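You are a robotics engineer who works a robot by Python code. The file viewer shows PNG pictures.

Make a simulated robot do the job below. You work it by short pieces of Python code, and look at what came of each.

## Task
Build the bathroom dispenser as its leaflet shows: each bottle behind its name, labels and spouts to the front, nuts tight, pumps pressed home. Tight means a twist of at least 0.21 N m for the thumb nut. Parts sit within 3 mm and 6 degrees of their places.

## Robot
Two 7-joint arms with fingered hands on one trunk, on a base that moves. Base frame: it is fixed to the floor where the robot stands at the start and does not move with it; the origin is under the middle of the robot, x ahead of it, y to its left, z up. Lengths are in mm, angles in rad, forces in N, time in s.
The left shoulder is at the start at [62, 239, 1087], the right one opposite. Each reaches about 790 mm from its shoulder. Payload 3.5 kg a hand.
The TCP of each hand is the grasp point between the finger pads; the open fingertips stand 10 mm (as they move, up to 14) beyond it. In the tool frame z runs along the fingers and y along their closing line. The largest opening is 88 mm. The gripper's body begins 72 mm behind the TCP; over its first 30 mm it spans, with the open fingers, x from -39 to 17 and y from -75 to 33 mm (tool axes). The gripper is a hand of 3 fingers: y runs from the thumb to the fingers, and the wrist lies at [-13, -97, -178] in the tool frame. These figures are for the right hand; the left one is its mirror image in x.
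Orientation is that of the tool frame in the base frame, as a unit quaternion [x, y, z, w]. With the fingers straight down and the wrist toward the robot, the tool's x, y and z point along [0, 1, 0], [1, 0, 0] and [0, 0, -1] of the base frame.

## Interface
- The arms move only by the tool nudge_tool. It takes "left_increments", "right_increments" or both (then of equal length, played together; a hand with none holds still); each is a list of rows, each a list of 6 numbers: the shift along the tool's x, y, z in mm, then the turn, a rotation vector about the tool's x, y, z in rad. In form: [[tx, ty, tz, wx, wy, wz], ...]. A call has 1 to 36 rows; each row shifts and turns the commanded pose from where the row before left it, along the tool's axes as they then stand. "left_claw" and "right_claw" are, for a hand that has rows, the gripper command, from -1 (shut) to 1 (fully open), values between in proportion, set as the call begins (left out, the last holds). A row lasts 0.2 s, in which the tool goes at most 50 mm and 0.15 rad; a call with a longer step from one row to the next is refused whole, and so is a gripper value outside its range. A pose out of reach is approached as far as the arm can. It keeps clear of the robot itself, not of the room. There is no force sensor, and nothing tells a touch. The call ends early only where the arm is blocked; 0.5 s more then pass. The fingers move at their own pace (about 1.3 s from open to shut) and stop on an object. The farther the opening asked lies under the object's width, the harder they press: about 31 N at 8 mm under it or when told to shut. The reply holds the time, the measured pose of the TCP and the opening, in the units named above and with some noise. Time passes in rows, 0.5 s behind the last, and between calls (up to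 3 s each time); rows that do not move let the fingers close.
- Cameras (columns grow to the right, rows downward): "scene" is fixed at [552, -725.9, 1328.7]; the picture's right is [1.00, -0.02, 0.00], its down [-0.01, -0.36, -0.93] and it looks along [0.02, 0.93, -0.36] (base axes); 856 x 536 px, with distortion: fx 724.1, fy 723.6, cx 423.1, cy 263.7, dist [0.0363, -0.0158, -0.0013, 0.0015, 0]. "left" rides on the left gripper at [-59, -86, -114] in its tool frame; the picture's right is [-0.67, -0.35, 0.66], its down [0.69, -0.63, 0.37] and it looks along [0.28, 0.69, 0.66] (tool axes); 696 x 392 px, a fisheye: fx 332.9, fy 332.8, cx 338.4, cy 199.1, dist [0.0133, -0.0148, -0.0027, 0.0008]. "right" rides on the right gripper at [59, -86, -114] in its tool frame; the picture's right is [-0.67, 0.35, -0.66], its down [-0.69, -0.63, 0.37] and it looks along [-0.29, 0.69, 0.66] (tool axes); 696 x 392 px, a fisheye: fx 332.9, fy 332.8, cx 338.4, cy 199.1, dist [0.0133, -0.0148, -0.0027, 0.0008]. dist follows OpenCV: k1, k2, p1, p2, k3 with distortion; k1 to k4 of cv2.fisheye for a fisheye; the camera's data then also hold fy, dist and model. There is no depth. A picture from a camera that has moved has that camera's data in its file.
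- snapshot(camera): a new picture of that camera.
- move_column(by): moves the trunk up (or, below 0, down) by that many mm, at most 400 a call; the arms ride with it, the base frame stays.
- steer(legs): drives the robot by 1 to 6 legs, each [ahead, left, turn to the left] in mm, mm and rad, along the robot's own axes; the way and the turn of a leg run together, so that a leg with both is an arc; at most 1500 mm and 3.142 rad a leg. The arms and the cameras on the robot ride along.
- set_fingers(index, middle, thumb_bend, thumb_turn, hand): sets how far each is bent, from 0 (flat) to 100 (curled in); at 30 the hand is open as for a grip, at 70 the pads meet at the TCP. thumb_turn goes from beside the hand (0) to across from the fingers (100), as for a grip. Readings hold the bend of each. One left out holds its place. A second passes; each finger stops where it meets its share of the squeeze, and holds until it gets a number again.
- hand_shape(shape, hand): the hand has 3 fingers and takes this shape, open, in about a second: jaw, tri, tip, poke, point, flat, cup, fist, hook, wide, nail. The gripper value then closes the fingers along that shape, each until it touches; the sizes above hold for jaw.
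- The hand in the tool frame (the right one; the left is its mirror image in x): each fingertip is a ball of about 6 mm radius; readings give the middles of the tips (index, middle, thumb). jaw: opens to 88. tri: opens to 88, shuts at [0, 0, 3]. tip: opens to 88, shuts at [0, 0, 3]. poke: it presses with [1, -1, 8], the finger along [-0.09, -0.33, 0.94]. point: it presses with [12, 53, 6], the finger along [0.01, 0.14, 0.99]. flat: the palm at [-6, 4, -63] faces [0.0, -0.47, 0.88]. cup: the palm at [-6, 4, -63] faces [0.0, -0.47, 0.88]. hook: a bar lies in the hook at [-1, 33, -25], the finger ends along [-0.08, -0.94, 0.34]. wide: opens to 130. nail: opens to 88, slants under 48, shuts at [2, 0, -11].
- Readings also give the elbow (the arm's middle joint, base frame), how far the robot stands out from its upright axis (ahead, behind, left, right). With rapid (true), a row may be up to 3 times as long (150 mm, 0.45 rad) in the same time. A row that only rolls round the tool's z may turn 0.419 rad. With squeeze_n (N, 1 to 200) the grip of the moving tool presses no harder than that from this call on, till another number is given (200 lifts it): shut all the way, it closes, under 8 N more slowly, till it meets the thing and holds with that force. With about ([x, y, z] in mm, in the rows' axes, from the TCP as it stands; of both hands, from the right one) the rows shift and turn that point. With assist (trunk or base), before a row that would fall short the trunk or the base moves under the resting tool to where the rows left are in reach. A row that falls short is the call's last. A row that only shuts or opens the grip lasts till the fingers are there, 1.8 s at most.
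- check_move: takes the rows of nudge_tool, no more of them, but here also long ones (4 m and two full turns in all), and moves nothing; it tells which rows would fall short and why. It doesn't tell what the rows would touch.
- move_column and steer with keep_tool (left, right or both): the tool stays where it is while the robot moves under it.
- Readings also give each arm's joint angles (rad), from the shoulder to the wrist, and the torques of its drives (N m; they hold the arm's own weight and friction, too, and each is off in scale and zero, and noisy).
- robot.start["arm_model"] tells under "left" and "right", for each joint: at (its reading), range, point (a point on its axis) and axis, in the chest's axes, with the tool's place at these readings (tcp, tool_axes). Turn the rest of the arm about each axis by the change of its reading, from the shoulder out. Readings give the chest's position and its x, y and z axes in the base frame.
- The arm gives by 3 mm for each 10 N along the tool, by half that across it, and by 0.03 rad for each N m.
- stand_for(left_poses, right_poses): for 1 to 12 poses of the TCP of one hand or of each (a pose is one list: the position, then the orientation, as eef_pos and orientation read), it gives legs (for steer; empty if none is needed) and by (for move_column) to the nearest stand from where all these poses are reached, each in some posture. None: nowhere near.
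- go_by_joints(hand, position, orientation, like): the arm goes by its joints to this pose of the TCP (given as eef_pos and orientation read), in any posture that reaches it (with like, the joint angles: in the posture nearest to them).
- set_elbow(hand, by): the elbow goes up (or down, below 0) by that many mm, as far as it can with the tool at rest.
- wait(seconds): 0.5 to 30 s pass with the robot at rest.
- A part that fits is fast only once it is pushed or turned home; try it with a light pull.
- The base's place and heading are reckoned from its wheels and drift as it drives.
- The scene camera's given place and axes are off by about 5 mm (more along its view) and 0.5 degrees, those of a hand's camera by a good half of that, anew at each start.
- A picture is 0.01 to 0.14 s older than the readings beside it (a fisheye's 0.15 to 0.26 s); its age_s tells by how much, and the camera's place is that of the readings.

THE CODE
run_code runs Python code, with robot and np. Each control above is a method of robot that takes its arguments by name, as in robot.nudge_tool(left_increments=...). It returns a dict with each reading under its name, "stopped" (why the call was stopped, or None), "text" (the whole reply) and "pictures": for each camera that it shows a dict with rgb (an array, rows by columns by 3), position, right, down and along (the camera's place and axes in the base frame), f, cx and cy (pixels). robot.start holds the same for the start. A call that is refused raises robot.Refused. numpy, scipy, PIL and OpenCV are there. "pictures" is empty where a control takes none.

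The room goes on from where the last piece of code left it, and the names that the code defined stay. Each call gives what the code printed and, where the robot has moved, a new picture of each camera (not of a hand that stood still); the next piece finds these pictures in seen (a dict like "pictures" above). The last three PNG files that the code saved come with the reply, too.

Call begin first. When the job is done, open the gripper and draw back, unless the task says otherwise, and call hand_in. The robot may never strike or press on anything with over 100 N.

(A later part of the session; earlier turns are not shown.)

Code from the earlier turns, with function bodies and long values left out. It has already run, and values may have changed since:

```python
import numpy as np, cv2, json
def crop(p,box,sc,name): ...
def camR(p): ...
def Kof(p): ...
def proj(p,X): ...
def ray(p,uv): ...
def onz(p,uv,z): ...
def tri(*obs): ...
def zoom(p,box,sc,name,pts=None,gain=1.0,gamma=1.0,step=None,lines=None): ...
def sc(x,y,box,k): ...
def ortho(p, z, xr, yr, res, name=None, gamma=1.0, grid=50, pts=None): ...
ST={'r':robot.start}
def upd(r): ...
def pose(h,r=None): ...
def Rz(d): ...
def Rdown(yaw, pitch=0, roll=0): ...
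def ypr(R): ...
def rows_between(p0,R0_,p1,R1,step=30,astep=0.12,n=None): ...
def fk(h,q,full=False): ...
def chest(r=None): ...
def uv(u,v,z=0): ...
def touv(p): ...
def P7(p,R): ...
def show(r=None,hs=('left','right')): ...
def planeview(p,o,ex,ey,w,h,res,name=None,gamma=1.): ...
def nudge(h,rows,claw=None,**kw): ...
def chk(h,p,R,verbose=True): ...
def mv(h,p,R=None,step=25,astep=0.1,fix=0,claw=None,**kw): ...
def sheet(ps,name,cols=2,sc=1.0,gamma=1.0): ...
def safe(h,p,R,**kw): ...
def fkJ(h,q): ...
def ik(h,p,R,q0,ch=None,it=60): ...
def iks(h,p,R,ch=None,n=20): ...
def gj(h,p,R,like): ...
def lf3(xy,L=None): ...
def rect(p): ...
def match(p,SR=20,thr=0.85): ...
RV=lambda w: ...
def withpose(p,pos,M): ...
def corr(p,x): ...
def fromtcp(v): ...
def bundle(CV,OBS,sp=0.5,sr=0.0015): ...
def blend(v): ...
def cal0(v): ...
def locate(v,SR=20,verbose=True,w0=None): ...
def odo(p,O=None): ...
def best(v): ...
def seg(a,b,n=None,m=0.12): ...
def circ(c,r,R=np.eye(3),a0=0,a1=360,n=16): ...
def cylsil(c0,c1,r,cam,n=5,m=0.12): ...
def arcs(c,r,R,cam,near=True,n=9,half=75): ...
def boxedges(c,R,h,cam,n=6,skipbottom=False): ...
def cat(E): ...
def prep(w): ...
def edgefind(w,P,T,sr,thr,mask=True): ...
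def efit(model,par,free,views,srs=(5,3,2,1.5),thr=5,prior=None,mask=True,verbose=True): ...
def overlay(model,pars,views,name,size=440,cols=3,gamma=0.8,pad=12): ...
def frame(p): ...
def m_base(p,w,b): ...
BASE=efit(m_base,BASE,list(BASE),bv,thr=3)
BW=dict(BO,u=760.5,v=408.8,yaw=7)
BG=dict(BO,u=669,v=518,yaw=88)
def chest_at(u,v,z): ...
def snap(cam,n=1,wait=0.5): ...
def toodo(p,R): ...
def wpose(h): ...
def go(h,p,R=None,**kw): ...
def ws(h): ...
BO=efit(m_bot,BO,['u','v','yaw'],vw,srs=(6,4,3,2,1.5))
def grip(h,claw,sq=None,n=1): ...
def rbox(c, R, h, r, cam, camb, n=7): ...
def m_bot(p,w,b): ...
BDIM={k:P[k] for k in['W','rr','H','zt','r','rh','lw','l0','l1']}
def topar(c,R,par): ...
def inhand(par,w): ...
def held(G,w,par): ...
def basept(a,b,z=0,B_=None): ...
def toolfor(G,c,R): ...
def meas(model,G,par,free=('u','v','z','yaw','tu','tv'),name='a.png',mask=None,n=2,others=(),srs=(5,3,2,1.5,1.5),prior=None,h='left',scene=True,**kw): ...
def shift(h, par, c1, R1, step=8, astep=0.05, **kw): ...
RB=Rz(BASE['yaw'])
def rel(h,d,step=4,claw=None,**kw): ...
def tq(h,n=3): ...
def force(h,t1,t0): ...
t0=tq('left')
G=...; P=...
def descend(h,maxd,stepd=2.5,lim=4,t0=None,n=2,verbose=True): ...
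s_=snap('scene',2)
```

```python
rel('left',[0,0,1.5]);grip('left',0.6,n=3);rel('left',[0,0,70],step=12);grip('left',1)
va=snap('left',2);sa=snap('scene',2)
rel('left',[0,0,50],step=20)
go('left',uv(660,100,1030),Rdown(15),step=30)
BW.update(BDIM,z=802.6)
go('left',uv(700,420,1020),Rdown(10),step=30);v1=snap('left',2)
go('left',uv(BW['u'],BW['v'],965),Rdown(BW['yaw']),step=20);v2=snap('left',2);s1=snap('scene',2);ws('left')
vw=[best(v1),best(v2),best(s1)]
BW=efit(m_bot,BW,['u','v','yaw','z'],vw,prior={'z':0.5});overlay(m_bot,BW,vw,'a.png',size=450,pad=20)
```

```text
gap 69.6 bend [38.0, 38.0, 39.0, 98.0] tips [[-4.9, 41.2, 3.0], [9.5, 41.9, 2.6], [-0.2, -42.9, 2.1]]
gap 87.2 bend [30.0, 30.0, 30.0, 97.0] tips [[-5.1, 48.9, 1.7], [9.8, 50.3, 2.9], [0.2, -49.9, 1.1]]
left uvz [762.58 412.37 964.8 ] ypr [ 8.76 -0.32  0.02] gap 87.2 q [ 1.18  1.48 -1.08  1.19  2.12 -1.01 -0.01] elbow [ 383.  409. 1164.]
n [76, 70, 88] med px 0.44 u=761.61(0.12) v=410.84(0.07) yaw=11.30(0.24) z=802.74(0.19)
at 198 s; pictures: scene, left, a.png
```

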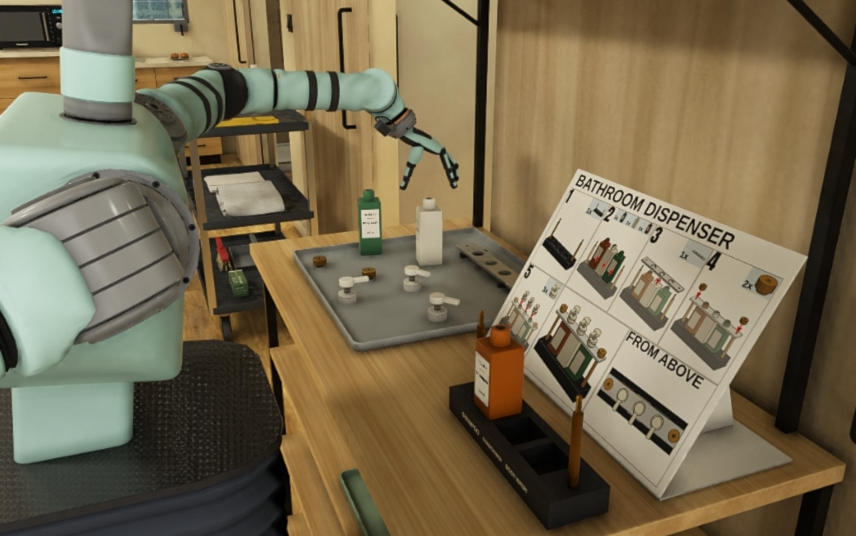

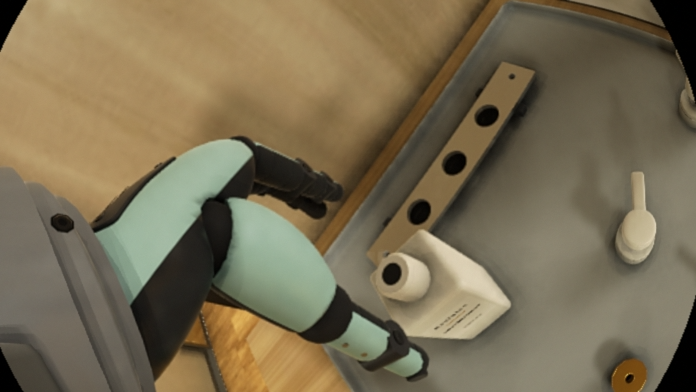

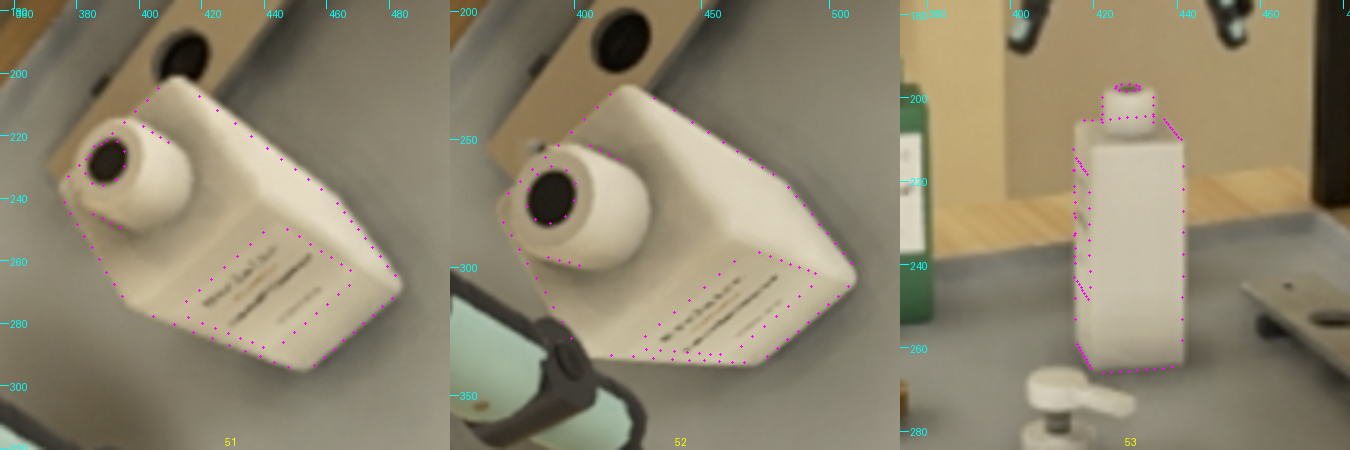

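```python
BW['nolabel']=1
BW=efit(m_bot,BW,['u','v','yaw','z'],vw,prior={'z':0.5})
def pickbottle(Bt):
    R=Rdown(Bt['yaw']);p=uv(Bt['u'],Bt['v'],903)+R@[-0.5,1.5,0]
    assert go('left',p+[0,0,40],R,step=12) and go('left',p,R,step=10)
    ws('left');t0=tq('left');grip('left',-1,20);v5=snap('left',2);G=inhand(Bt,best(v5));print(ST['r']['left_finger_gap'],G[0])
    rel('left',[0,0,24],step=6);print('F',force('left',tq('left'),t0),ST['r']['left_finger_gap']);rel('left',[0,0,145],step=20)
    return G
G=pickbottle(BW)
```

```text
n [70, 62, 67] med px 0.46 u=761.63(0.13) v=410.91(0.07) yaw=10.89(0.24) z=802.73(0.20)
left uvz [763.4  409.94 904.2 ] ypr [10.71  0.07 -0.09] gap 87.2 q [ 1.06  1.43 -1.05  1.19  2.03 -0.87 -0.01] elbow [ 384.  410. 1133.]
gap 47.3 bend [45.0, 50.0, 55.0, 99.0] tips [[-4.8, 29.7, 5.5], [10.1, 28.3, 3.9], [-1.2, -23.9, 2.1]]
47.2 [  0.718  -2.002 101.512]
F [-0.45   0.027 -2.024] 46.9
at 210 s; pictures: scene, left
```

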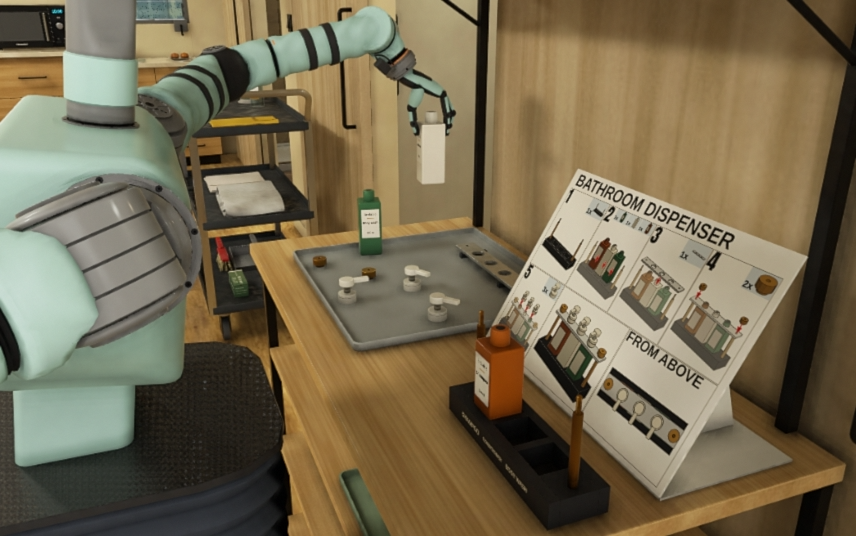

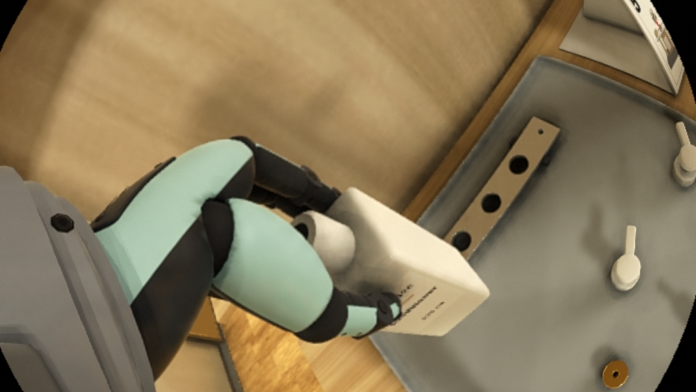

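```python
go('left',uv(640,100,1075),Rdown(21.4),step=20,astep=0.08)
go('left',uv(600,-60,1075),Rdown(21.4),step=20)
G=(G[0]+[0,3,0],G[1])
P,G,vw=meas(m_bot,G,BW,srs=(8,6,4,3,2,1.5),prior=dict(u=5,v=5,z=2,yaw=4,tu=4,tv=4));print(G)
```

```text
loc n [138, 0] true-read [-0.59 -0.41 -0.17]
n [34, 62] med px 0.20 u=599.58(0.10) v=-61.32(0.07) z=973.31(0.20) yaw=24.34(0.23) tu=1.05(0.13) tv=0.64(0.10)
pred {'u': np.float64(600.09), 'v': np.float64(-58.73), 'z': np.float64(972.61), 'yaw': np.float64(21.84), 'tu': np.float64(0.37), 'tv': np.float64(-0.13)}
(array([ -1.85 ,   0.412, 100.816]), array([[ 0.047,  0.999,  0.011],
       [ 0.999, -0.047,  0.014],
       [ 0.014,  0.011, -1.   ]]))
at 219 s; pictures: scene, left, a.png
```

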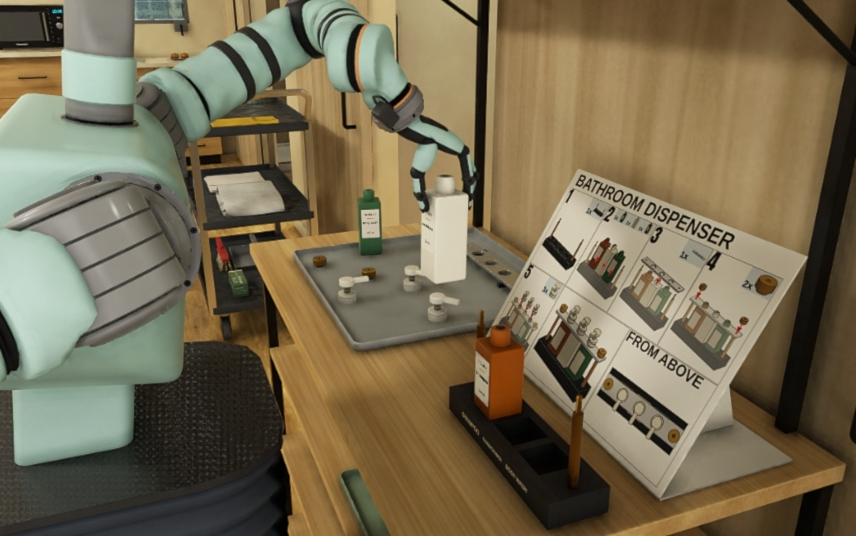

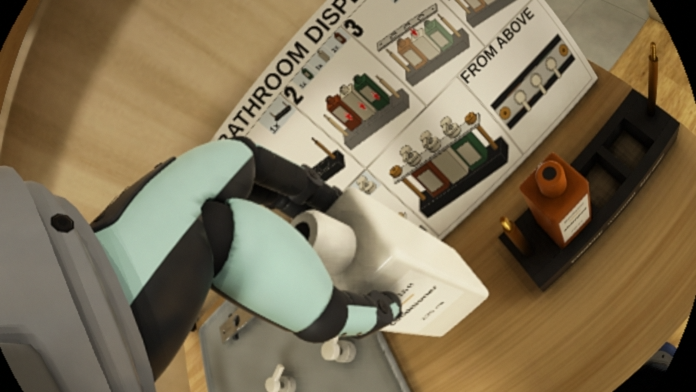

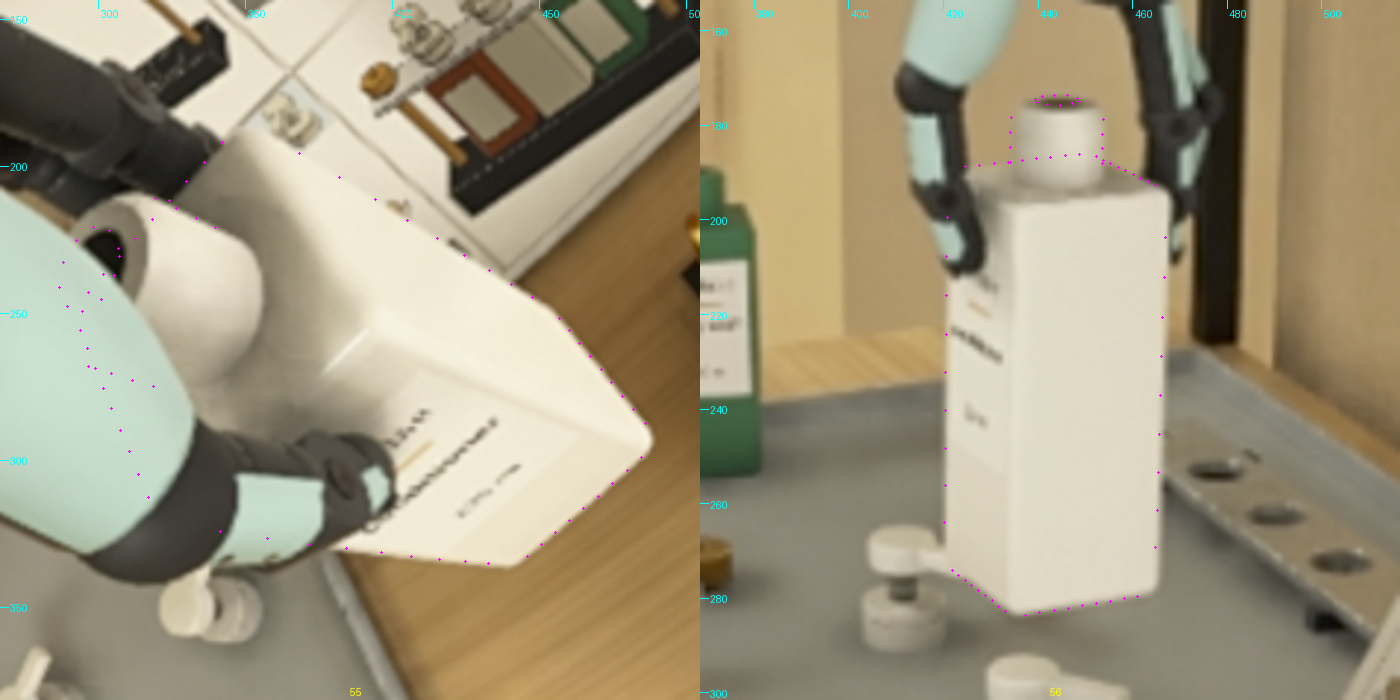

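```python
def chkbase(ws_,hide=()):
    W=[]
    for w in ws_:
        w=dict(w);W.append(w)
    P=efit(m_base,dict(BASE,hide=hide),['u','v','yaw'],W,srs=(4,2.5,1.5),thr=3);P.pop('hide');return P
B_=chkbase(vw,(1,))
go('left',*toolfor(G,basept(0,0,170),RB),step=20)
go('left',*toolfor(G,basept(0,0,55),RB),step=10)
P,G,vw=meas(m_bot,G,BW);print('target',touv(basept(0.1,0,38.5)));ws('left')
shift('left',P,basept(0.1,0,38.5),RB)
P,G,vw=meas(m_bot,G,BW,name='b.png');print('target',touv(basept(0.1,0,38.5)));ws('left')
```

```text
n [137, 165] med px 0.21 u=631.05(0.05) v=-231.07(0.06) yaw=21.38(0.03)
loc n [89, 0] true-read [-0.8   0.38  0.45]
n [33, 65] med px 0.11 u=630.89(0.09) v=-231.81(0.08) z=858.79(0.13) yaw=21.98(0.24) tu=-0.09(0.13) tv=0.01(0.10)
pred {'u': np.float64(630.2), 'v': np.float64(-232.49), 'z': np.float64(858.1), 'yaw': np.float64(21.06), 'tu': np.float64(-0.29), 'tv': np.float64(0.18)}
target [ 631.146 -231.252  840.581]
left uvz [ 628.69 -231.79  958.5 ] ypr [18.39  1.16  0.55] gap 46.3 q [ 1.84  0.24 -1.47  1.61  1.57 -1.8   2.35] elbow [ 541.   65. 1193.]
asked [  0.41   0.56 -18.21] got [  1.28   0.6  -18.3 ]
loc n [94, 0] true-read [-1.3   0.62  0.16]
n [32, 60] med px 0.10 u=630.60(0.09) v=-230.49(0.07) z=840.07(0.13) yaw=20.96(0.23) tu=0.10(0.12) tv=-0.02(0.09)
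pred {'u': np.float64(631.02), 'v': np.float64(-230.83), 'z': np.float64(840.39), 'yaw': np.float64(21.43), 'tu': np.float64(0.03), 'tv': np.float64(-0.05)}
target [ 631.146 -231.252  840.581]
left uvz [ 629.65 -231.18  940.3 ] ypr [17.81  0.99  0.58] gap 46.3 q [ 1.84  0.24 -1.48  1.62  1.55 -1.8   2.35] elbow [ 545.   71. 1176.]
at 229 s; pictures: scene, left, a.png, b.png
```

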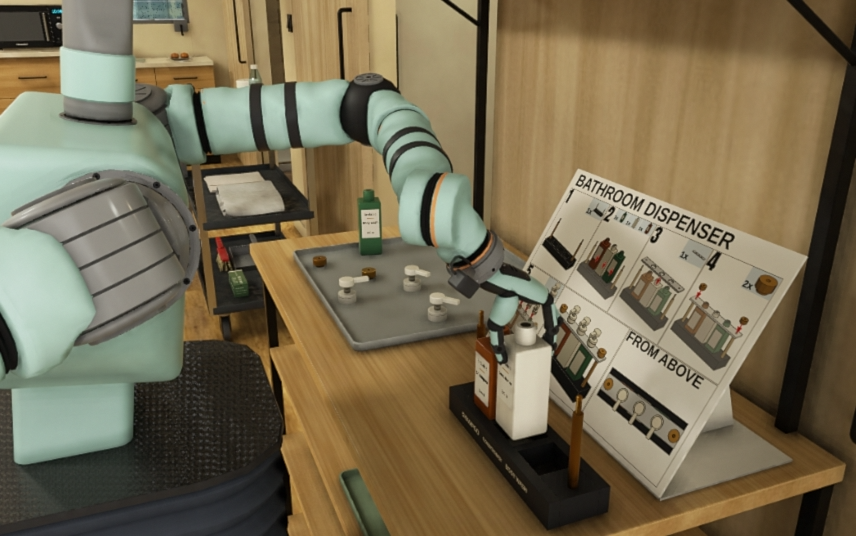

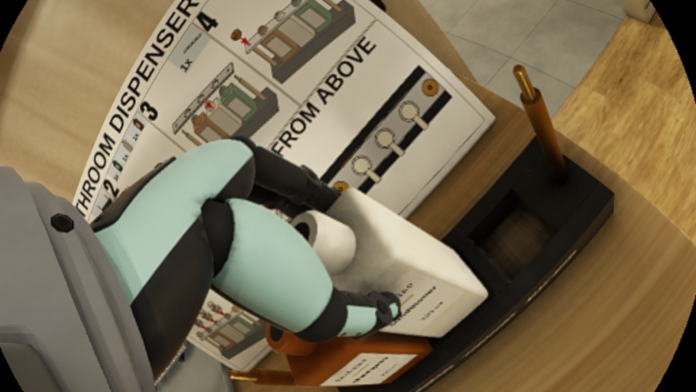

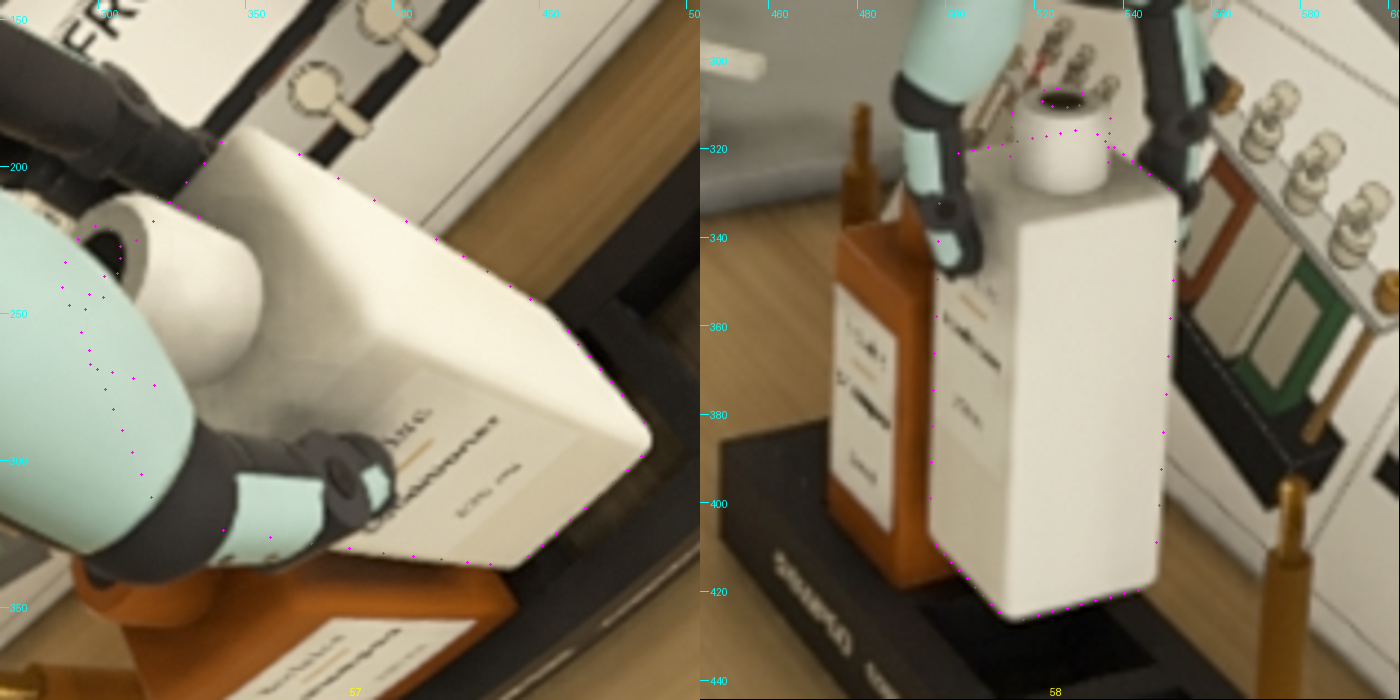

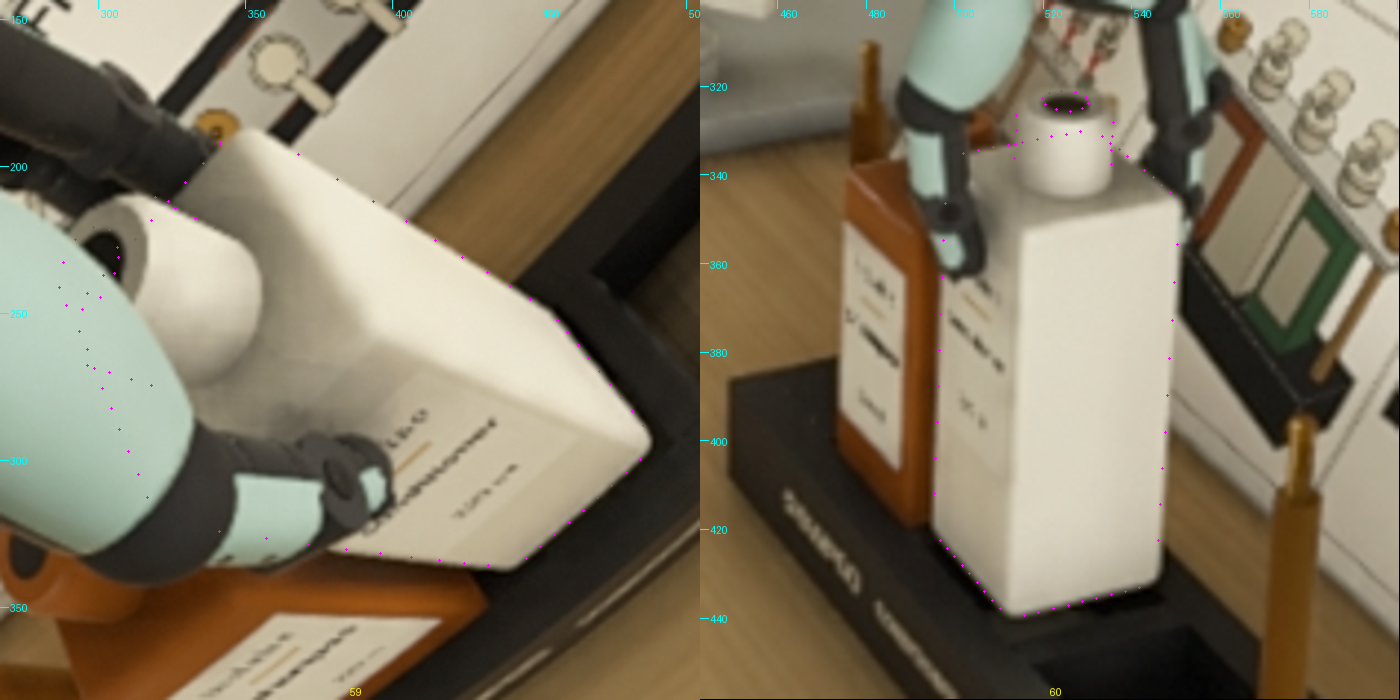

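```python
shift('left',P,basept(0.1,0,37),RB)
t0=tq('left');F=descend('left',24,stepd=4,lim=3.5,t0=t0)
if F[2]<3.5: F=descend('left',12,stepd=2,lim=3.5,t0=t0)
```

```text
asked [ 0.38 -0.73 -0.99] got [-0.5  -0.78 -1.2 ]
cmd 4 uvz [ 629.1 -231.6  936.3] F [0.3 0.1 0.4] gap 46.7
cmd 8 uvz [ 629.6 -231.7  934. ] F [ 1.1 -1.3  6.1] gap 46.4
at 235 s; pictures: scene, left
```

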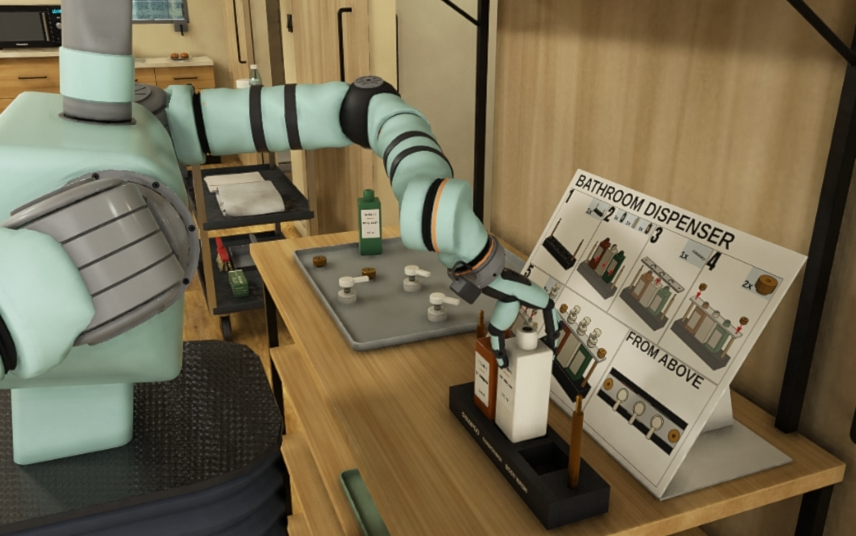

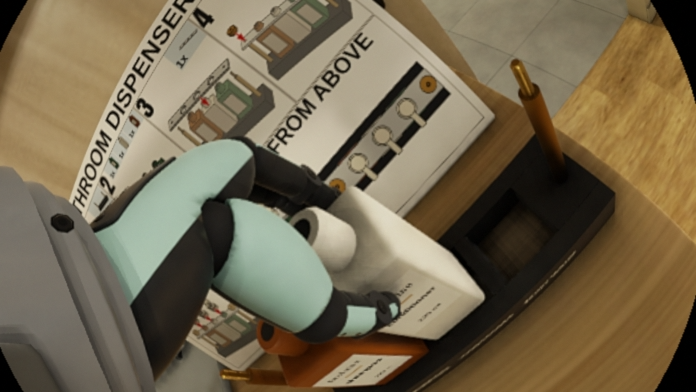

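```python
P1,G1,vw=meas(m_bot,G,BW,name='b.png')
rel('left',[0,0,5],step=2)
P,G,vw=meas(m_bot,G,BW);print('target',touv(basept(0.1,0,38.5)));ws('left');chkbase(vw,(1,0))
```

```text
loc n [91, 0] true-read [-0.62 -0.32  0.93]
n [32, 64] med px 0.15 u=631.11(0.09) v=-228.51(0.08) z=835.81(0.16) yaw=21.38(0.25) tu=0.34(0.12) tv=-1.95(0.10)
pred {'u': np.float64(631.14), 'v': np.float64(-231.88), 'z': np.float64(834.49), 'yaw': np.float64(21.5), 'tu': np.float64(0.13), 'tv': np.float64(-0.04)}
loc n [92, 0] true-read [ 0.06 -0.06  0.59]
n [34, 65] med px 0.11 u=630.75(0.09) v=-229.55(0.07) z=837.61(0.14) yaw=22.19(0.23) tu=-0.20(0.10) tv=-1.19(0.09)
pred {'u': np.float64(630.81), 'v': np.float64(-230.73), 'z': np.float64(837.79), 'yaw': np.float64(21.53), 'tu': np.float64(0.21), 'tv': np.float64(-0.09)}
target [ 631.146 -231.252  840.581]
left uvz [ 628.49 -230.87  937.6 ] ypr [18.39  0.93  0.67] gap 46.6 q [ 1.84  0.23 -1.48  1.61  1.55 -1.8   2.36] elbow [ 541.   64. 1175.]
n [102, 144] med px 0.27 u=630.91(0.05) v=-231.11(0.04) yaw=21.41(0.03)
at 240 s; pictures: scene, b.png, a.png
```

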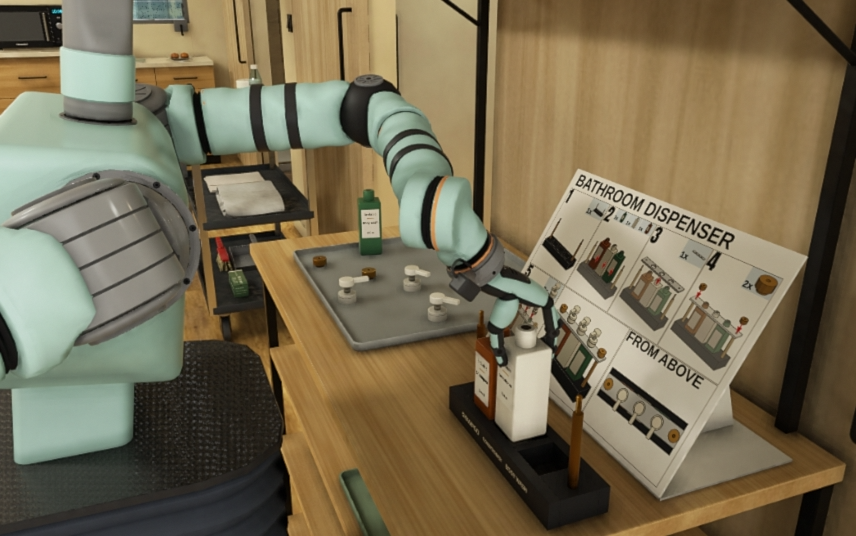

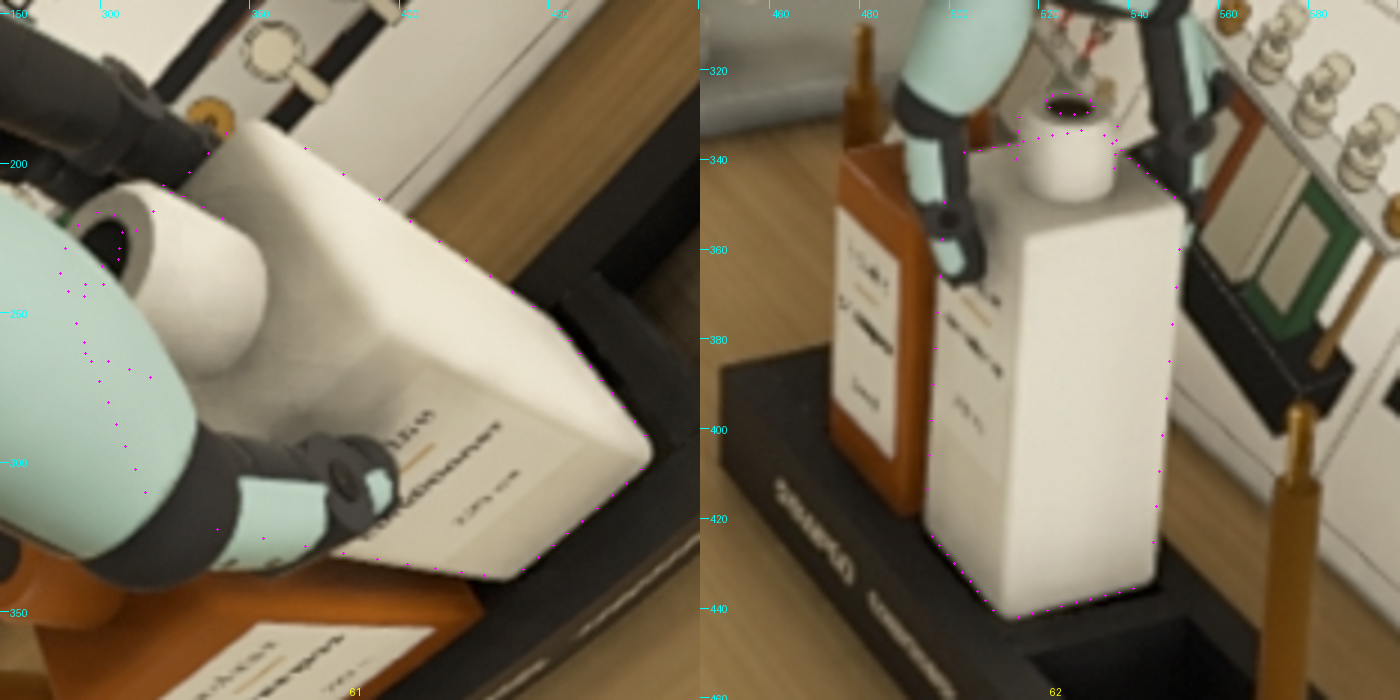

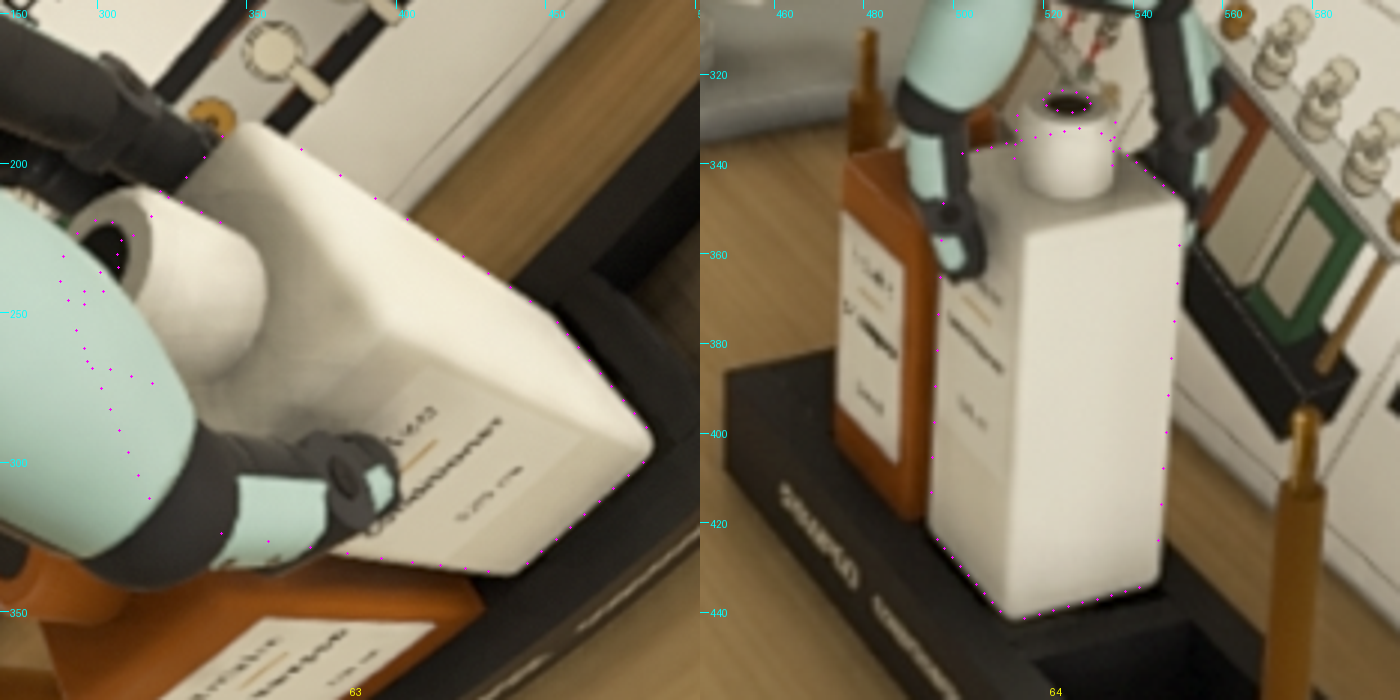

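```python
shift('left',P,basept(0.0,-1.0,37),RB)
P,G,vw=meas(m_bot,G,BW);print('target',touv(basept(0.0,-1.0,37)))
t0=tq('left');F=descend('left',8,stepd=2,lim=2.5,t0=t0)
```

```text
asked [ 0.68 -0.6   1.48] got [ 1.49 -1.18  1.7 ]
loc n [93, 0] true-read [-0.08  0.52  0.12]
n [32, 61] med px 0.10 u=632.25(0.09) v=-231.04(0.07) z=838.91(0.14) yaw=20.38(0.23) tu=-0.08(0.12) tv=-0.25(0.09)
pred {'u': np.float64(632.03), 'v': np.float64(-232.18), 'z': np.float64(838.79), 'yaw': np.float64(21.14), 'tu': np.float64(-0.18), 'tv': np.float64(-0.17)}
target [ 631.07  -232.254  839.081]
cmd 2 uvz [ 630.9 -231.8  935.9] F [0.1 0.1 0. ] gap 46.2
cmd 4 uvz [ 630.7 -231.7  934.2] F [-0.5 -0.   0.5] gap 46.2
cmd 6 uvz [ 629.9 -232.2  932.9] F [-1.3  0.2 -0.2] gap 46.6
cmd 8 uvz [ 632.1 -230.7  931.5] F [-1.7 -0.2  0.1] gap 46.6
at 251 s; pictures: scene, left, a.png
```

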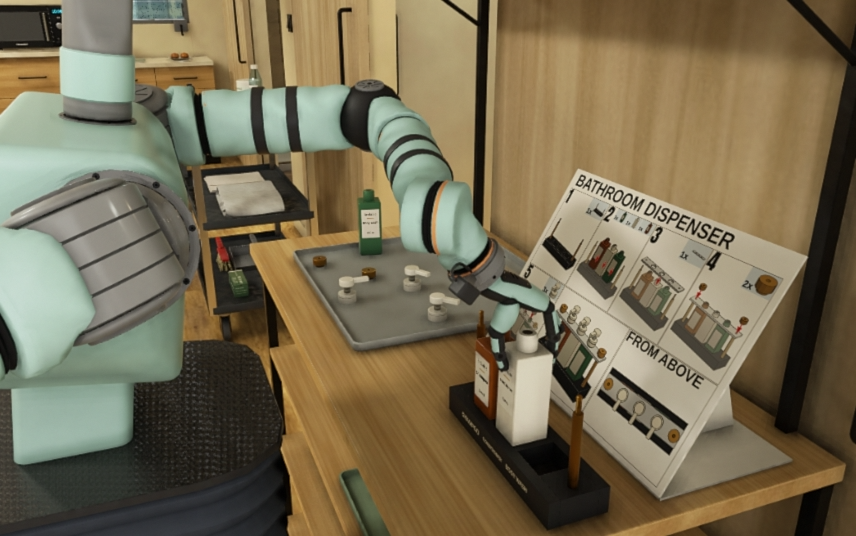

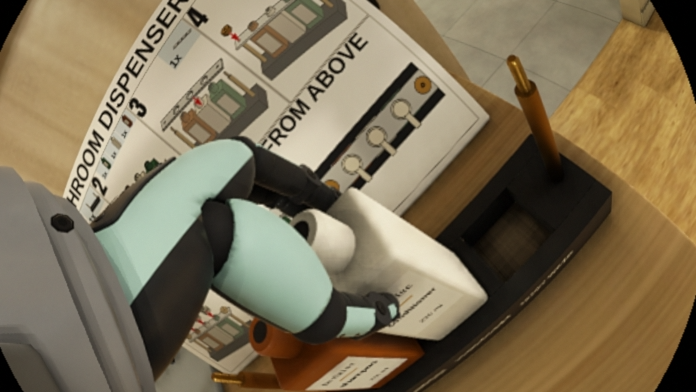

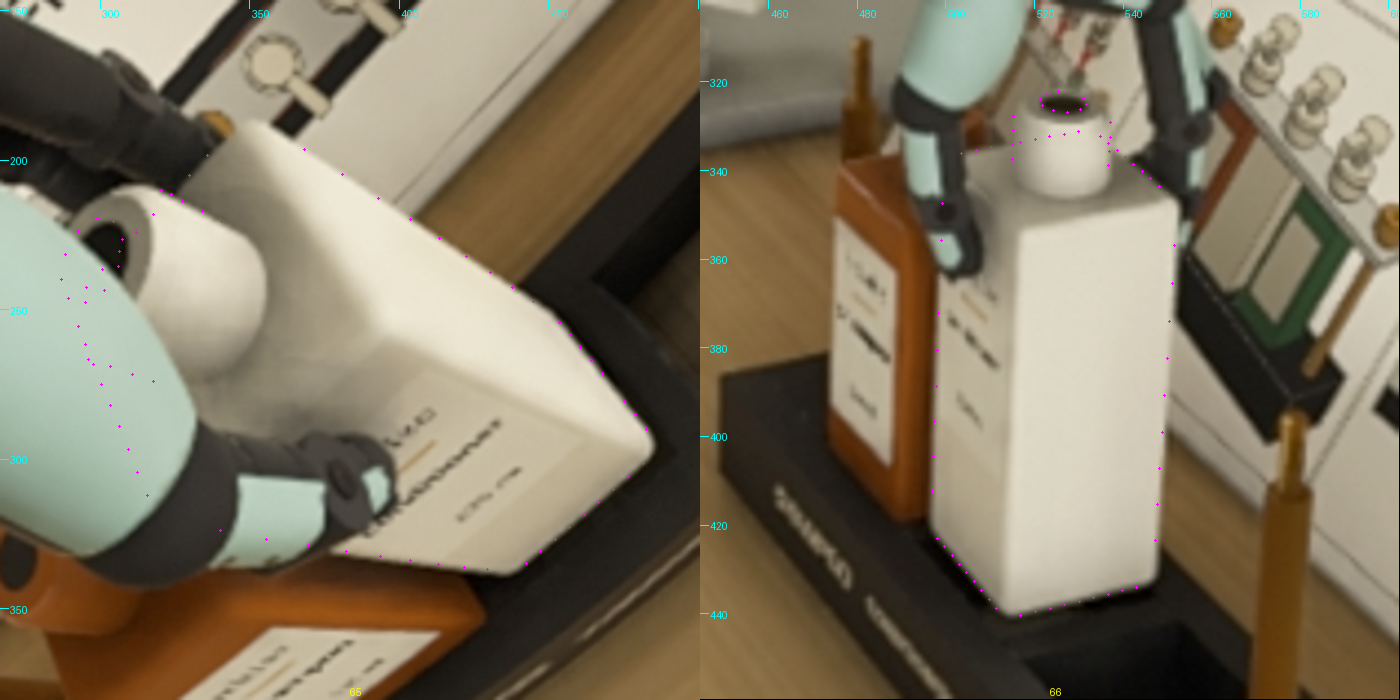

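```python
rel('left',uv(-1,0,-3),step=1.5)
F=descend('left',16,stepd=4,lim=3.5,t0=t0)
if F[2]<3.5: F=descend('left',10,stepd=2,lim=3.5,t0=t0)
```

```text
cmd 4 uvz [ 629.7 -231.8  923.8] F [-0.5  0.1  0.1] gap 46.1
cmd 8 uvz [ 630.  -233.1  919.8] F [-0.5  0.3 -0. ] gap 46.1
cmd 12 uvz [ 629.8 -232.8  914.9] F [0.1 0.2 0. ] gap 46.3
cmd 16 uvz [ 629.5 -233.1  911.1] F [ 0.5  0.1 -0.3] gap 46.3
cmd 2 uvz [ 631.  -230.7  910.8] F [-0.3  0.4  1.3] gap 46.0
cmd 4 uvz [ 629.5 -231.8  909.4] F [-0.7  0.9  5.4] gap 46.0
at 263 s; pictures: scene, left
```

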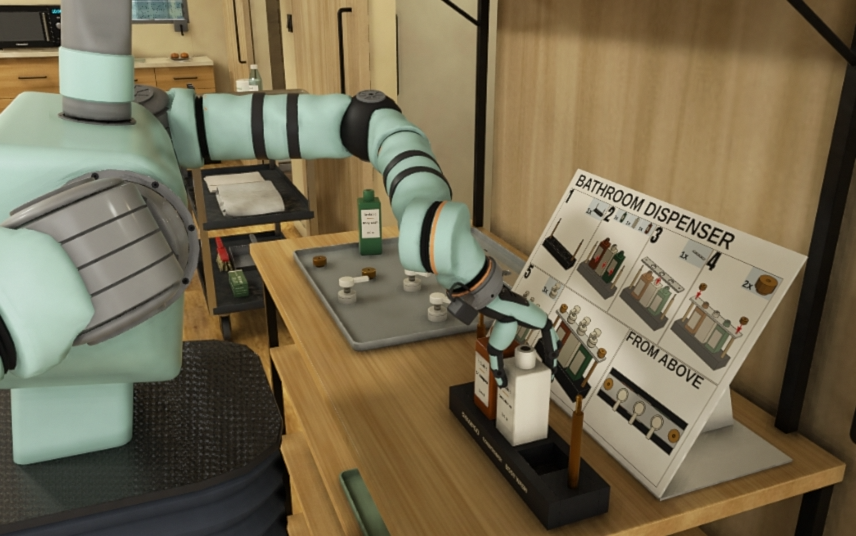

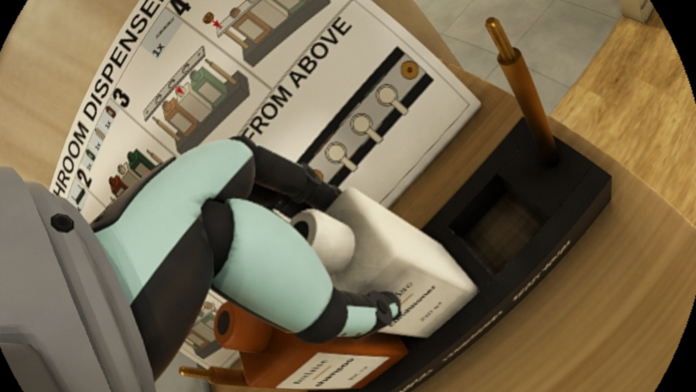

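```python
rel('left',[0,0,1.5]);grip('left',0.6,n=3);rel('left',[0,0,70],step=12);grip('left',1)
va=snap('left',2);sa=snap('scene',2)
rel('left',[0,0,50],step=20)
go('left',uv(660,100,1030),Rdown(20),step=30)
BG.update(BDIM,z=802.6)
go('left',uv(640,420,1020),Rdown(70),step=30);v1=snap('left',2)
go('left',uv(BG['u'],BG['v'],1010),Rdown(BG['yaw']),step=20)
go('left',uv(BG['u'],BG['v'],965),Rdown(BG['yaw']),step=20);v2=snap('left',2);s1=snap('scene',2);ws('left')
vw=[best(v1),best(v2),best(s1)]
BG=efit(m_bot,BG,['u','v','yaw','z'],vw,prior={'z':0.5});overlay(m_bot,BG,vw,'a.png',size=450,pad=20)
```

```text
gap 75.4 bend [33.0, 38.0, 37.0, 98.0] tips [[-5.8, 46.4, 4.0], [9.7, 40.3, 3.2], [0.2, -41.8, 3.2]]
gap 81.7 bend [31.0, 30.0, 34.0, 97.0] tips [[-4.6, 48.3, 3.4], [9.5, 49.4, 3.9], [0.5, -49.9, 1.8]]
left uvz [668.99 514.   964.9 ] ypr [97.11 -0.01 -0.23] gap 81.7 q [ 1.26  1.65 -1.26  1.46  1.61 -1.6   2.05] elbow [ 350.  422. 1190.]
n [90, 80, 97] med px 0.35 u=668.61(0.06) v=513.49(0.09) yaw=98.39(0.16) z=802.64(0.15)
at 288 s; pictures: scene, left, a.png
```

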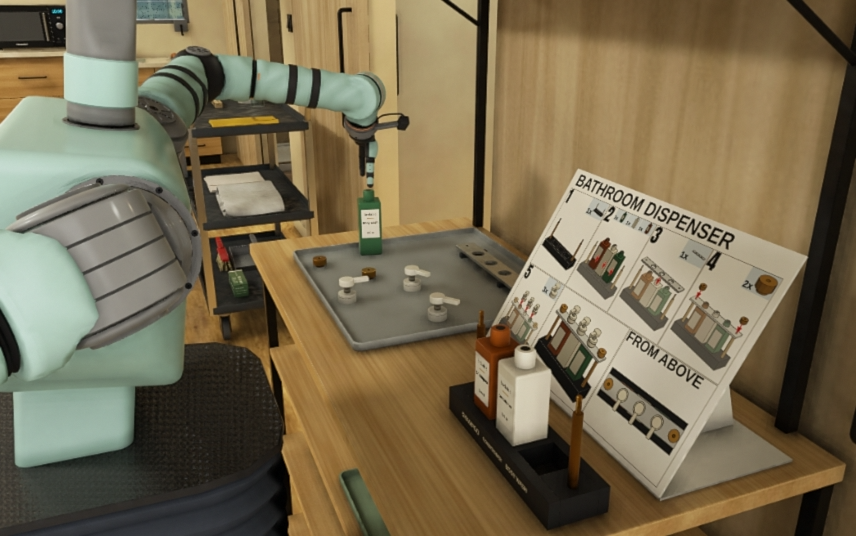

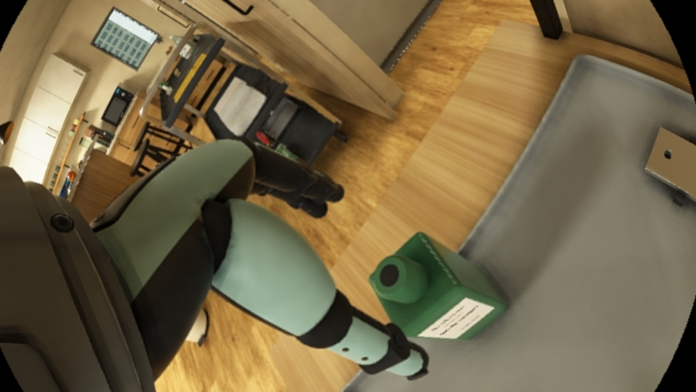

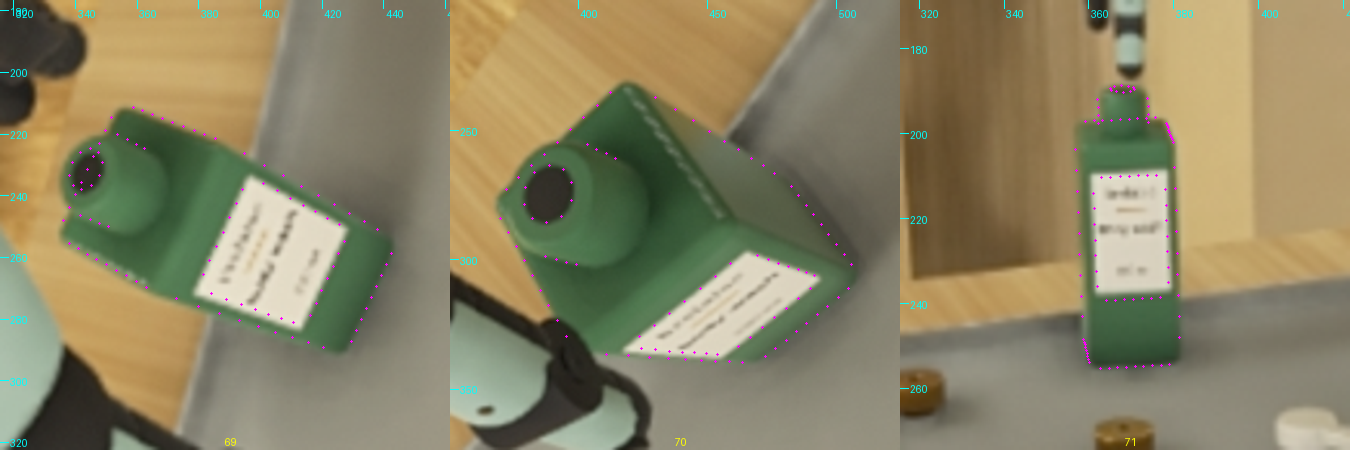

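```python
grip('left',1,200,n=3)
G=pickbottle(BG)
go('left',uv(640,300,1075),Rdown(45),step=20,astep=0.08)
go('left',uv(600,-60,1075),Rdown(21.4),step=20,astep=0.08)
P,G,vw=meas(m_bot,G,BG,srs=(8,6,4,3,2,1.5),prior=dict(u=5,v=5,z=2,yaw=4,tu=4,tv=4));print(G);ws('left')
chk('left',*toodo(*toolfor(G,basept(0,-58,170),RB)))
```

```text
gap 81.7 bend [31.0, 30.0, 34.0, 97.0] tips [[-4.6, 48.3, 3.4], [9.5, 49.4, 3.9], [0.5, -49.9, 1.8]]
left uvz [668.64 515.94 903.5 ] ypr [98.49 -0.11  0.01] gap 81.7 q [ 1.16  1.58 -1.29  1.42  1.51 -1.48  2.1 ] elbow [ 362.  418. 1165.]
gap 45.6 bend [48.0, 51.0, 55.0, 99.0] tips [[-4.9, 28.8, 4.5], [9.2, 27.3, 4.0], [-2.0, -25.9, 3.6]]
45.6 [ -0.489  -2.208 101.062]
F [-0.672 -0.225 -1.765] 45.0
loc n [135, 0] true-read [-0.87 -0.48  0.14]
n [48, 86] med px 0.26 u=596.37(0.10) v=-57.48(0.08) z=976.29(0.19) yaw=23.71(0.12) tu=1.27(0.15) tv=-1.06(0.09)
pred {'u': np.float64(594.15), 'v': np.float64(-61.21), 'z': np.float64(975.78), 'yaw': np.float64(21.0), 'tu': np.float64(0.22), 'tv': np.float64(0.17)}
(array([  3.202,   0.085, 100.535]), array([[ 0.046,  0.999, -0.022],
       [ 0.999, -0.045,  0.018],
       [ 0.017, -0.023, -1.   ]]))
left uvz [ 597.64  -59.8  1076.7 ] ypr [21.03 -0.19 -0.13] gap 44.7 q [ 1.92  0.87 -1.2   2.18  2.   -2.06  2.42] elbow [ 517.  242. 1251.]
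every row is in reach
left fingertips at the last pose, as now bent (base frame): [[720.0, -52.0, 1068.0], [713.0, -39.0, 1070.0], [668.0, -66.0, 1070.0]]
at 313 s; pictures: scene, left, a.png
```

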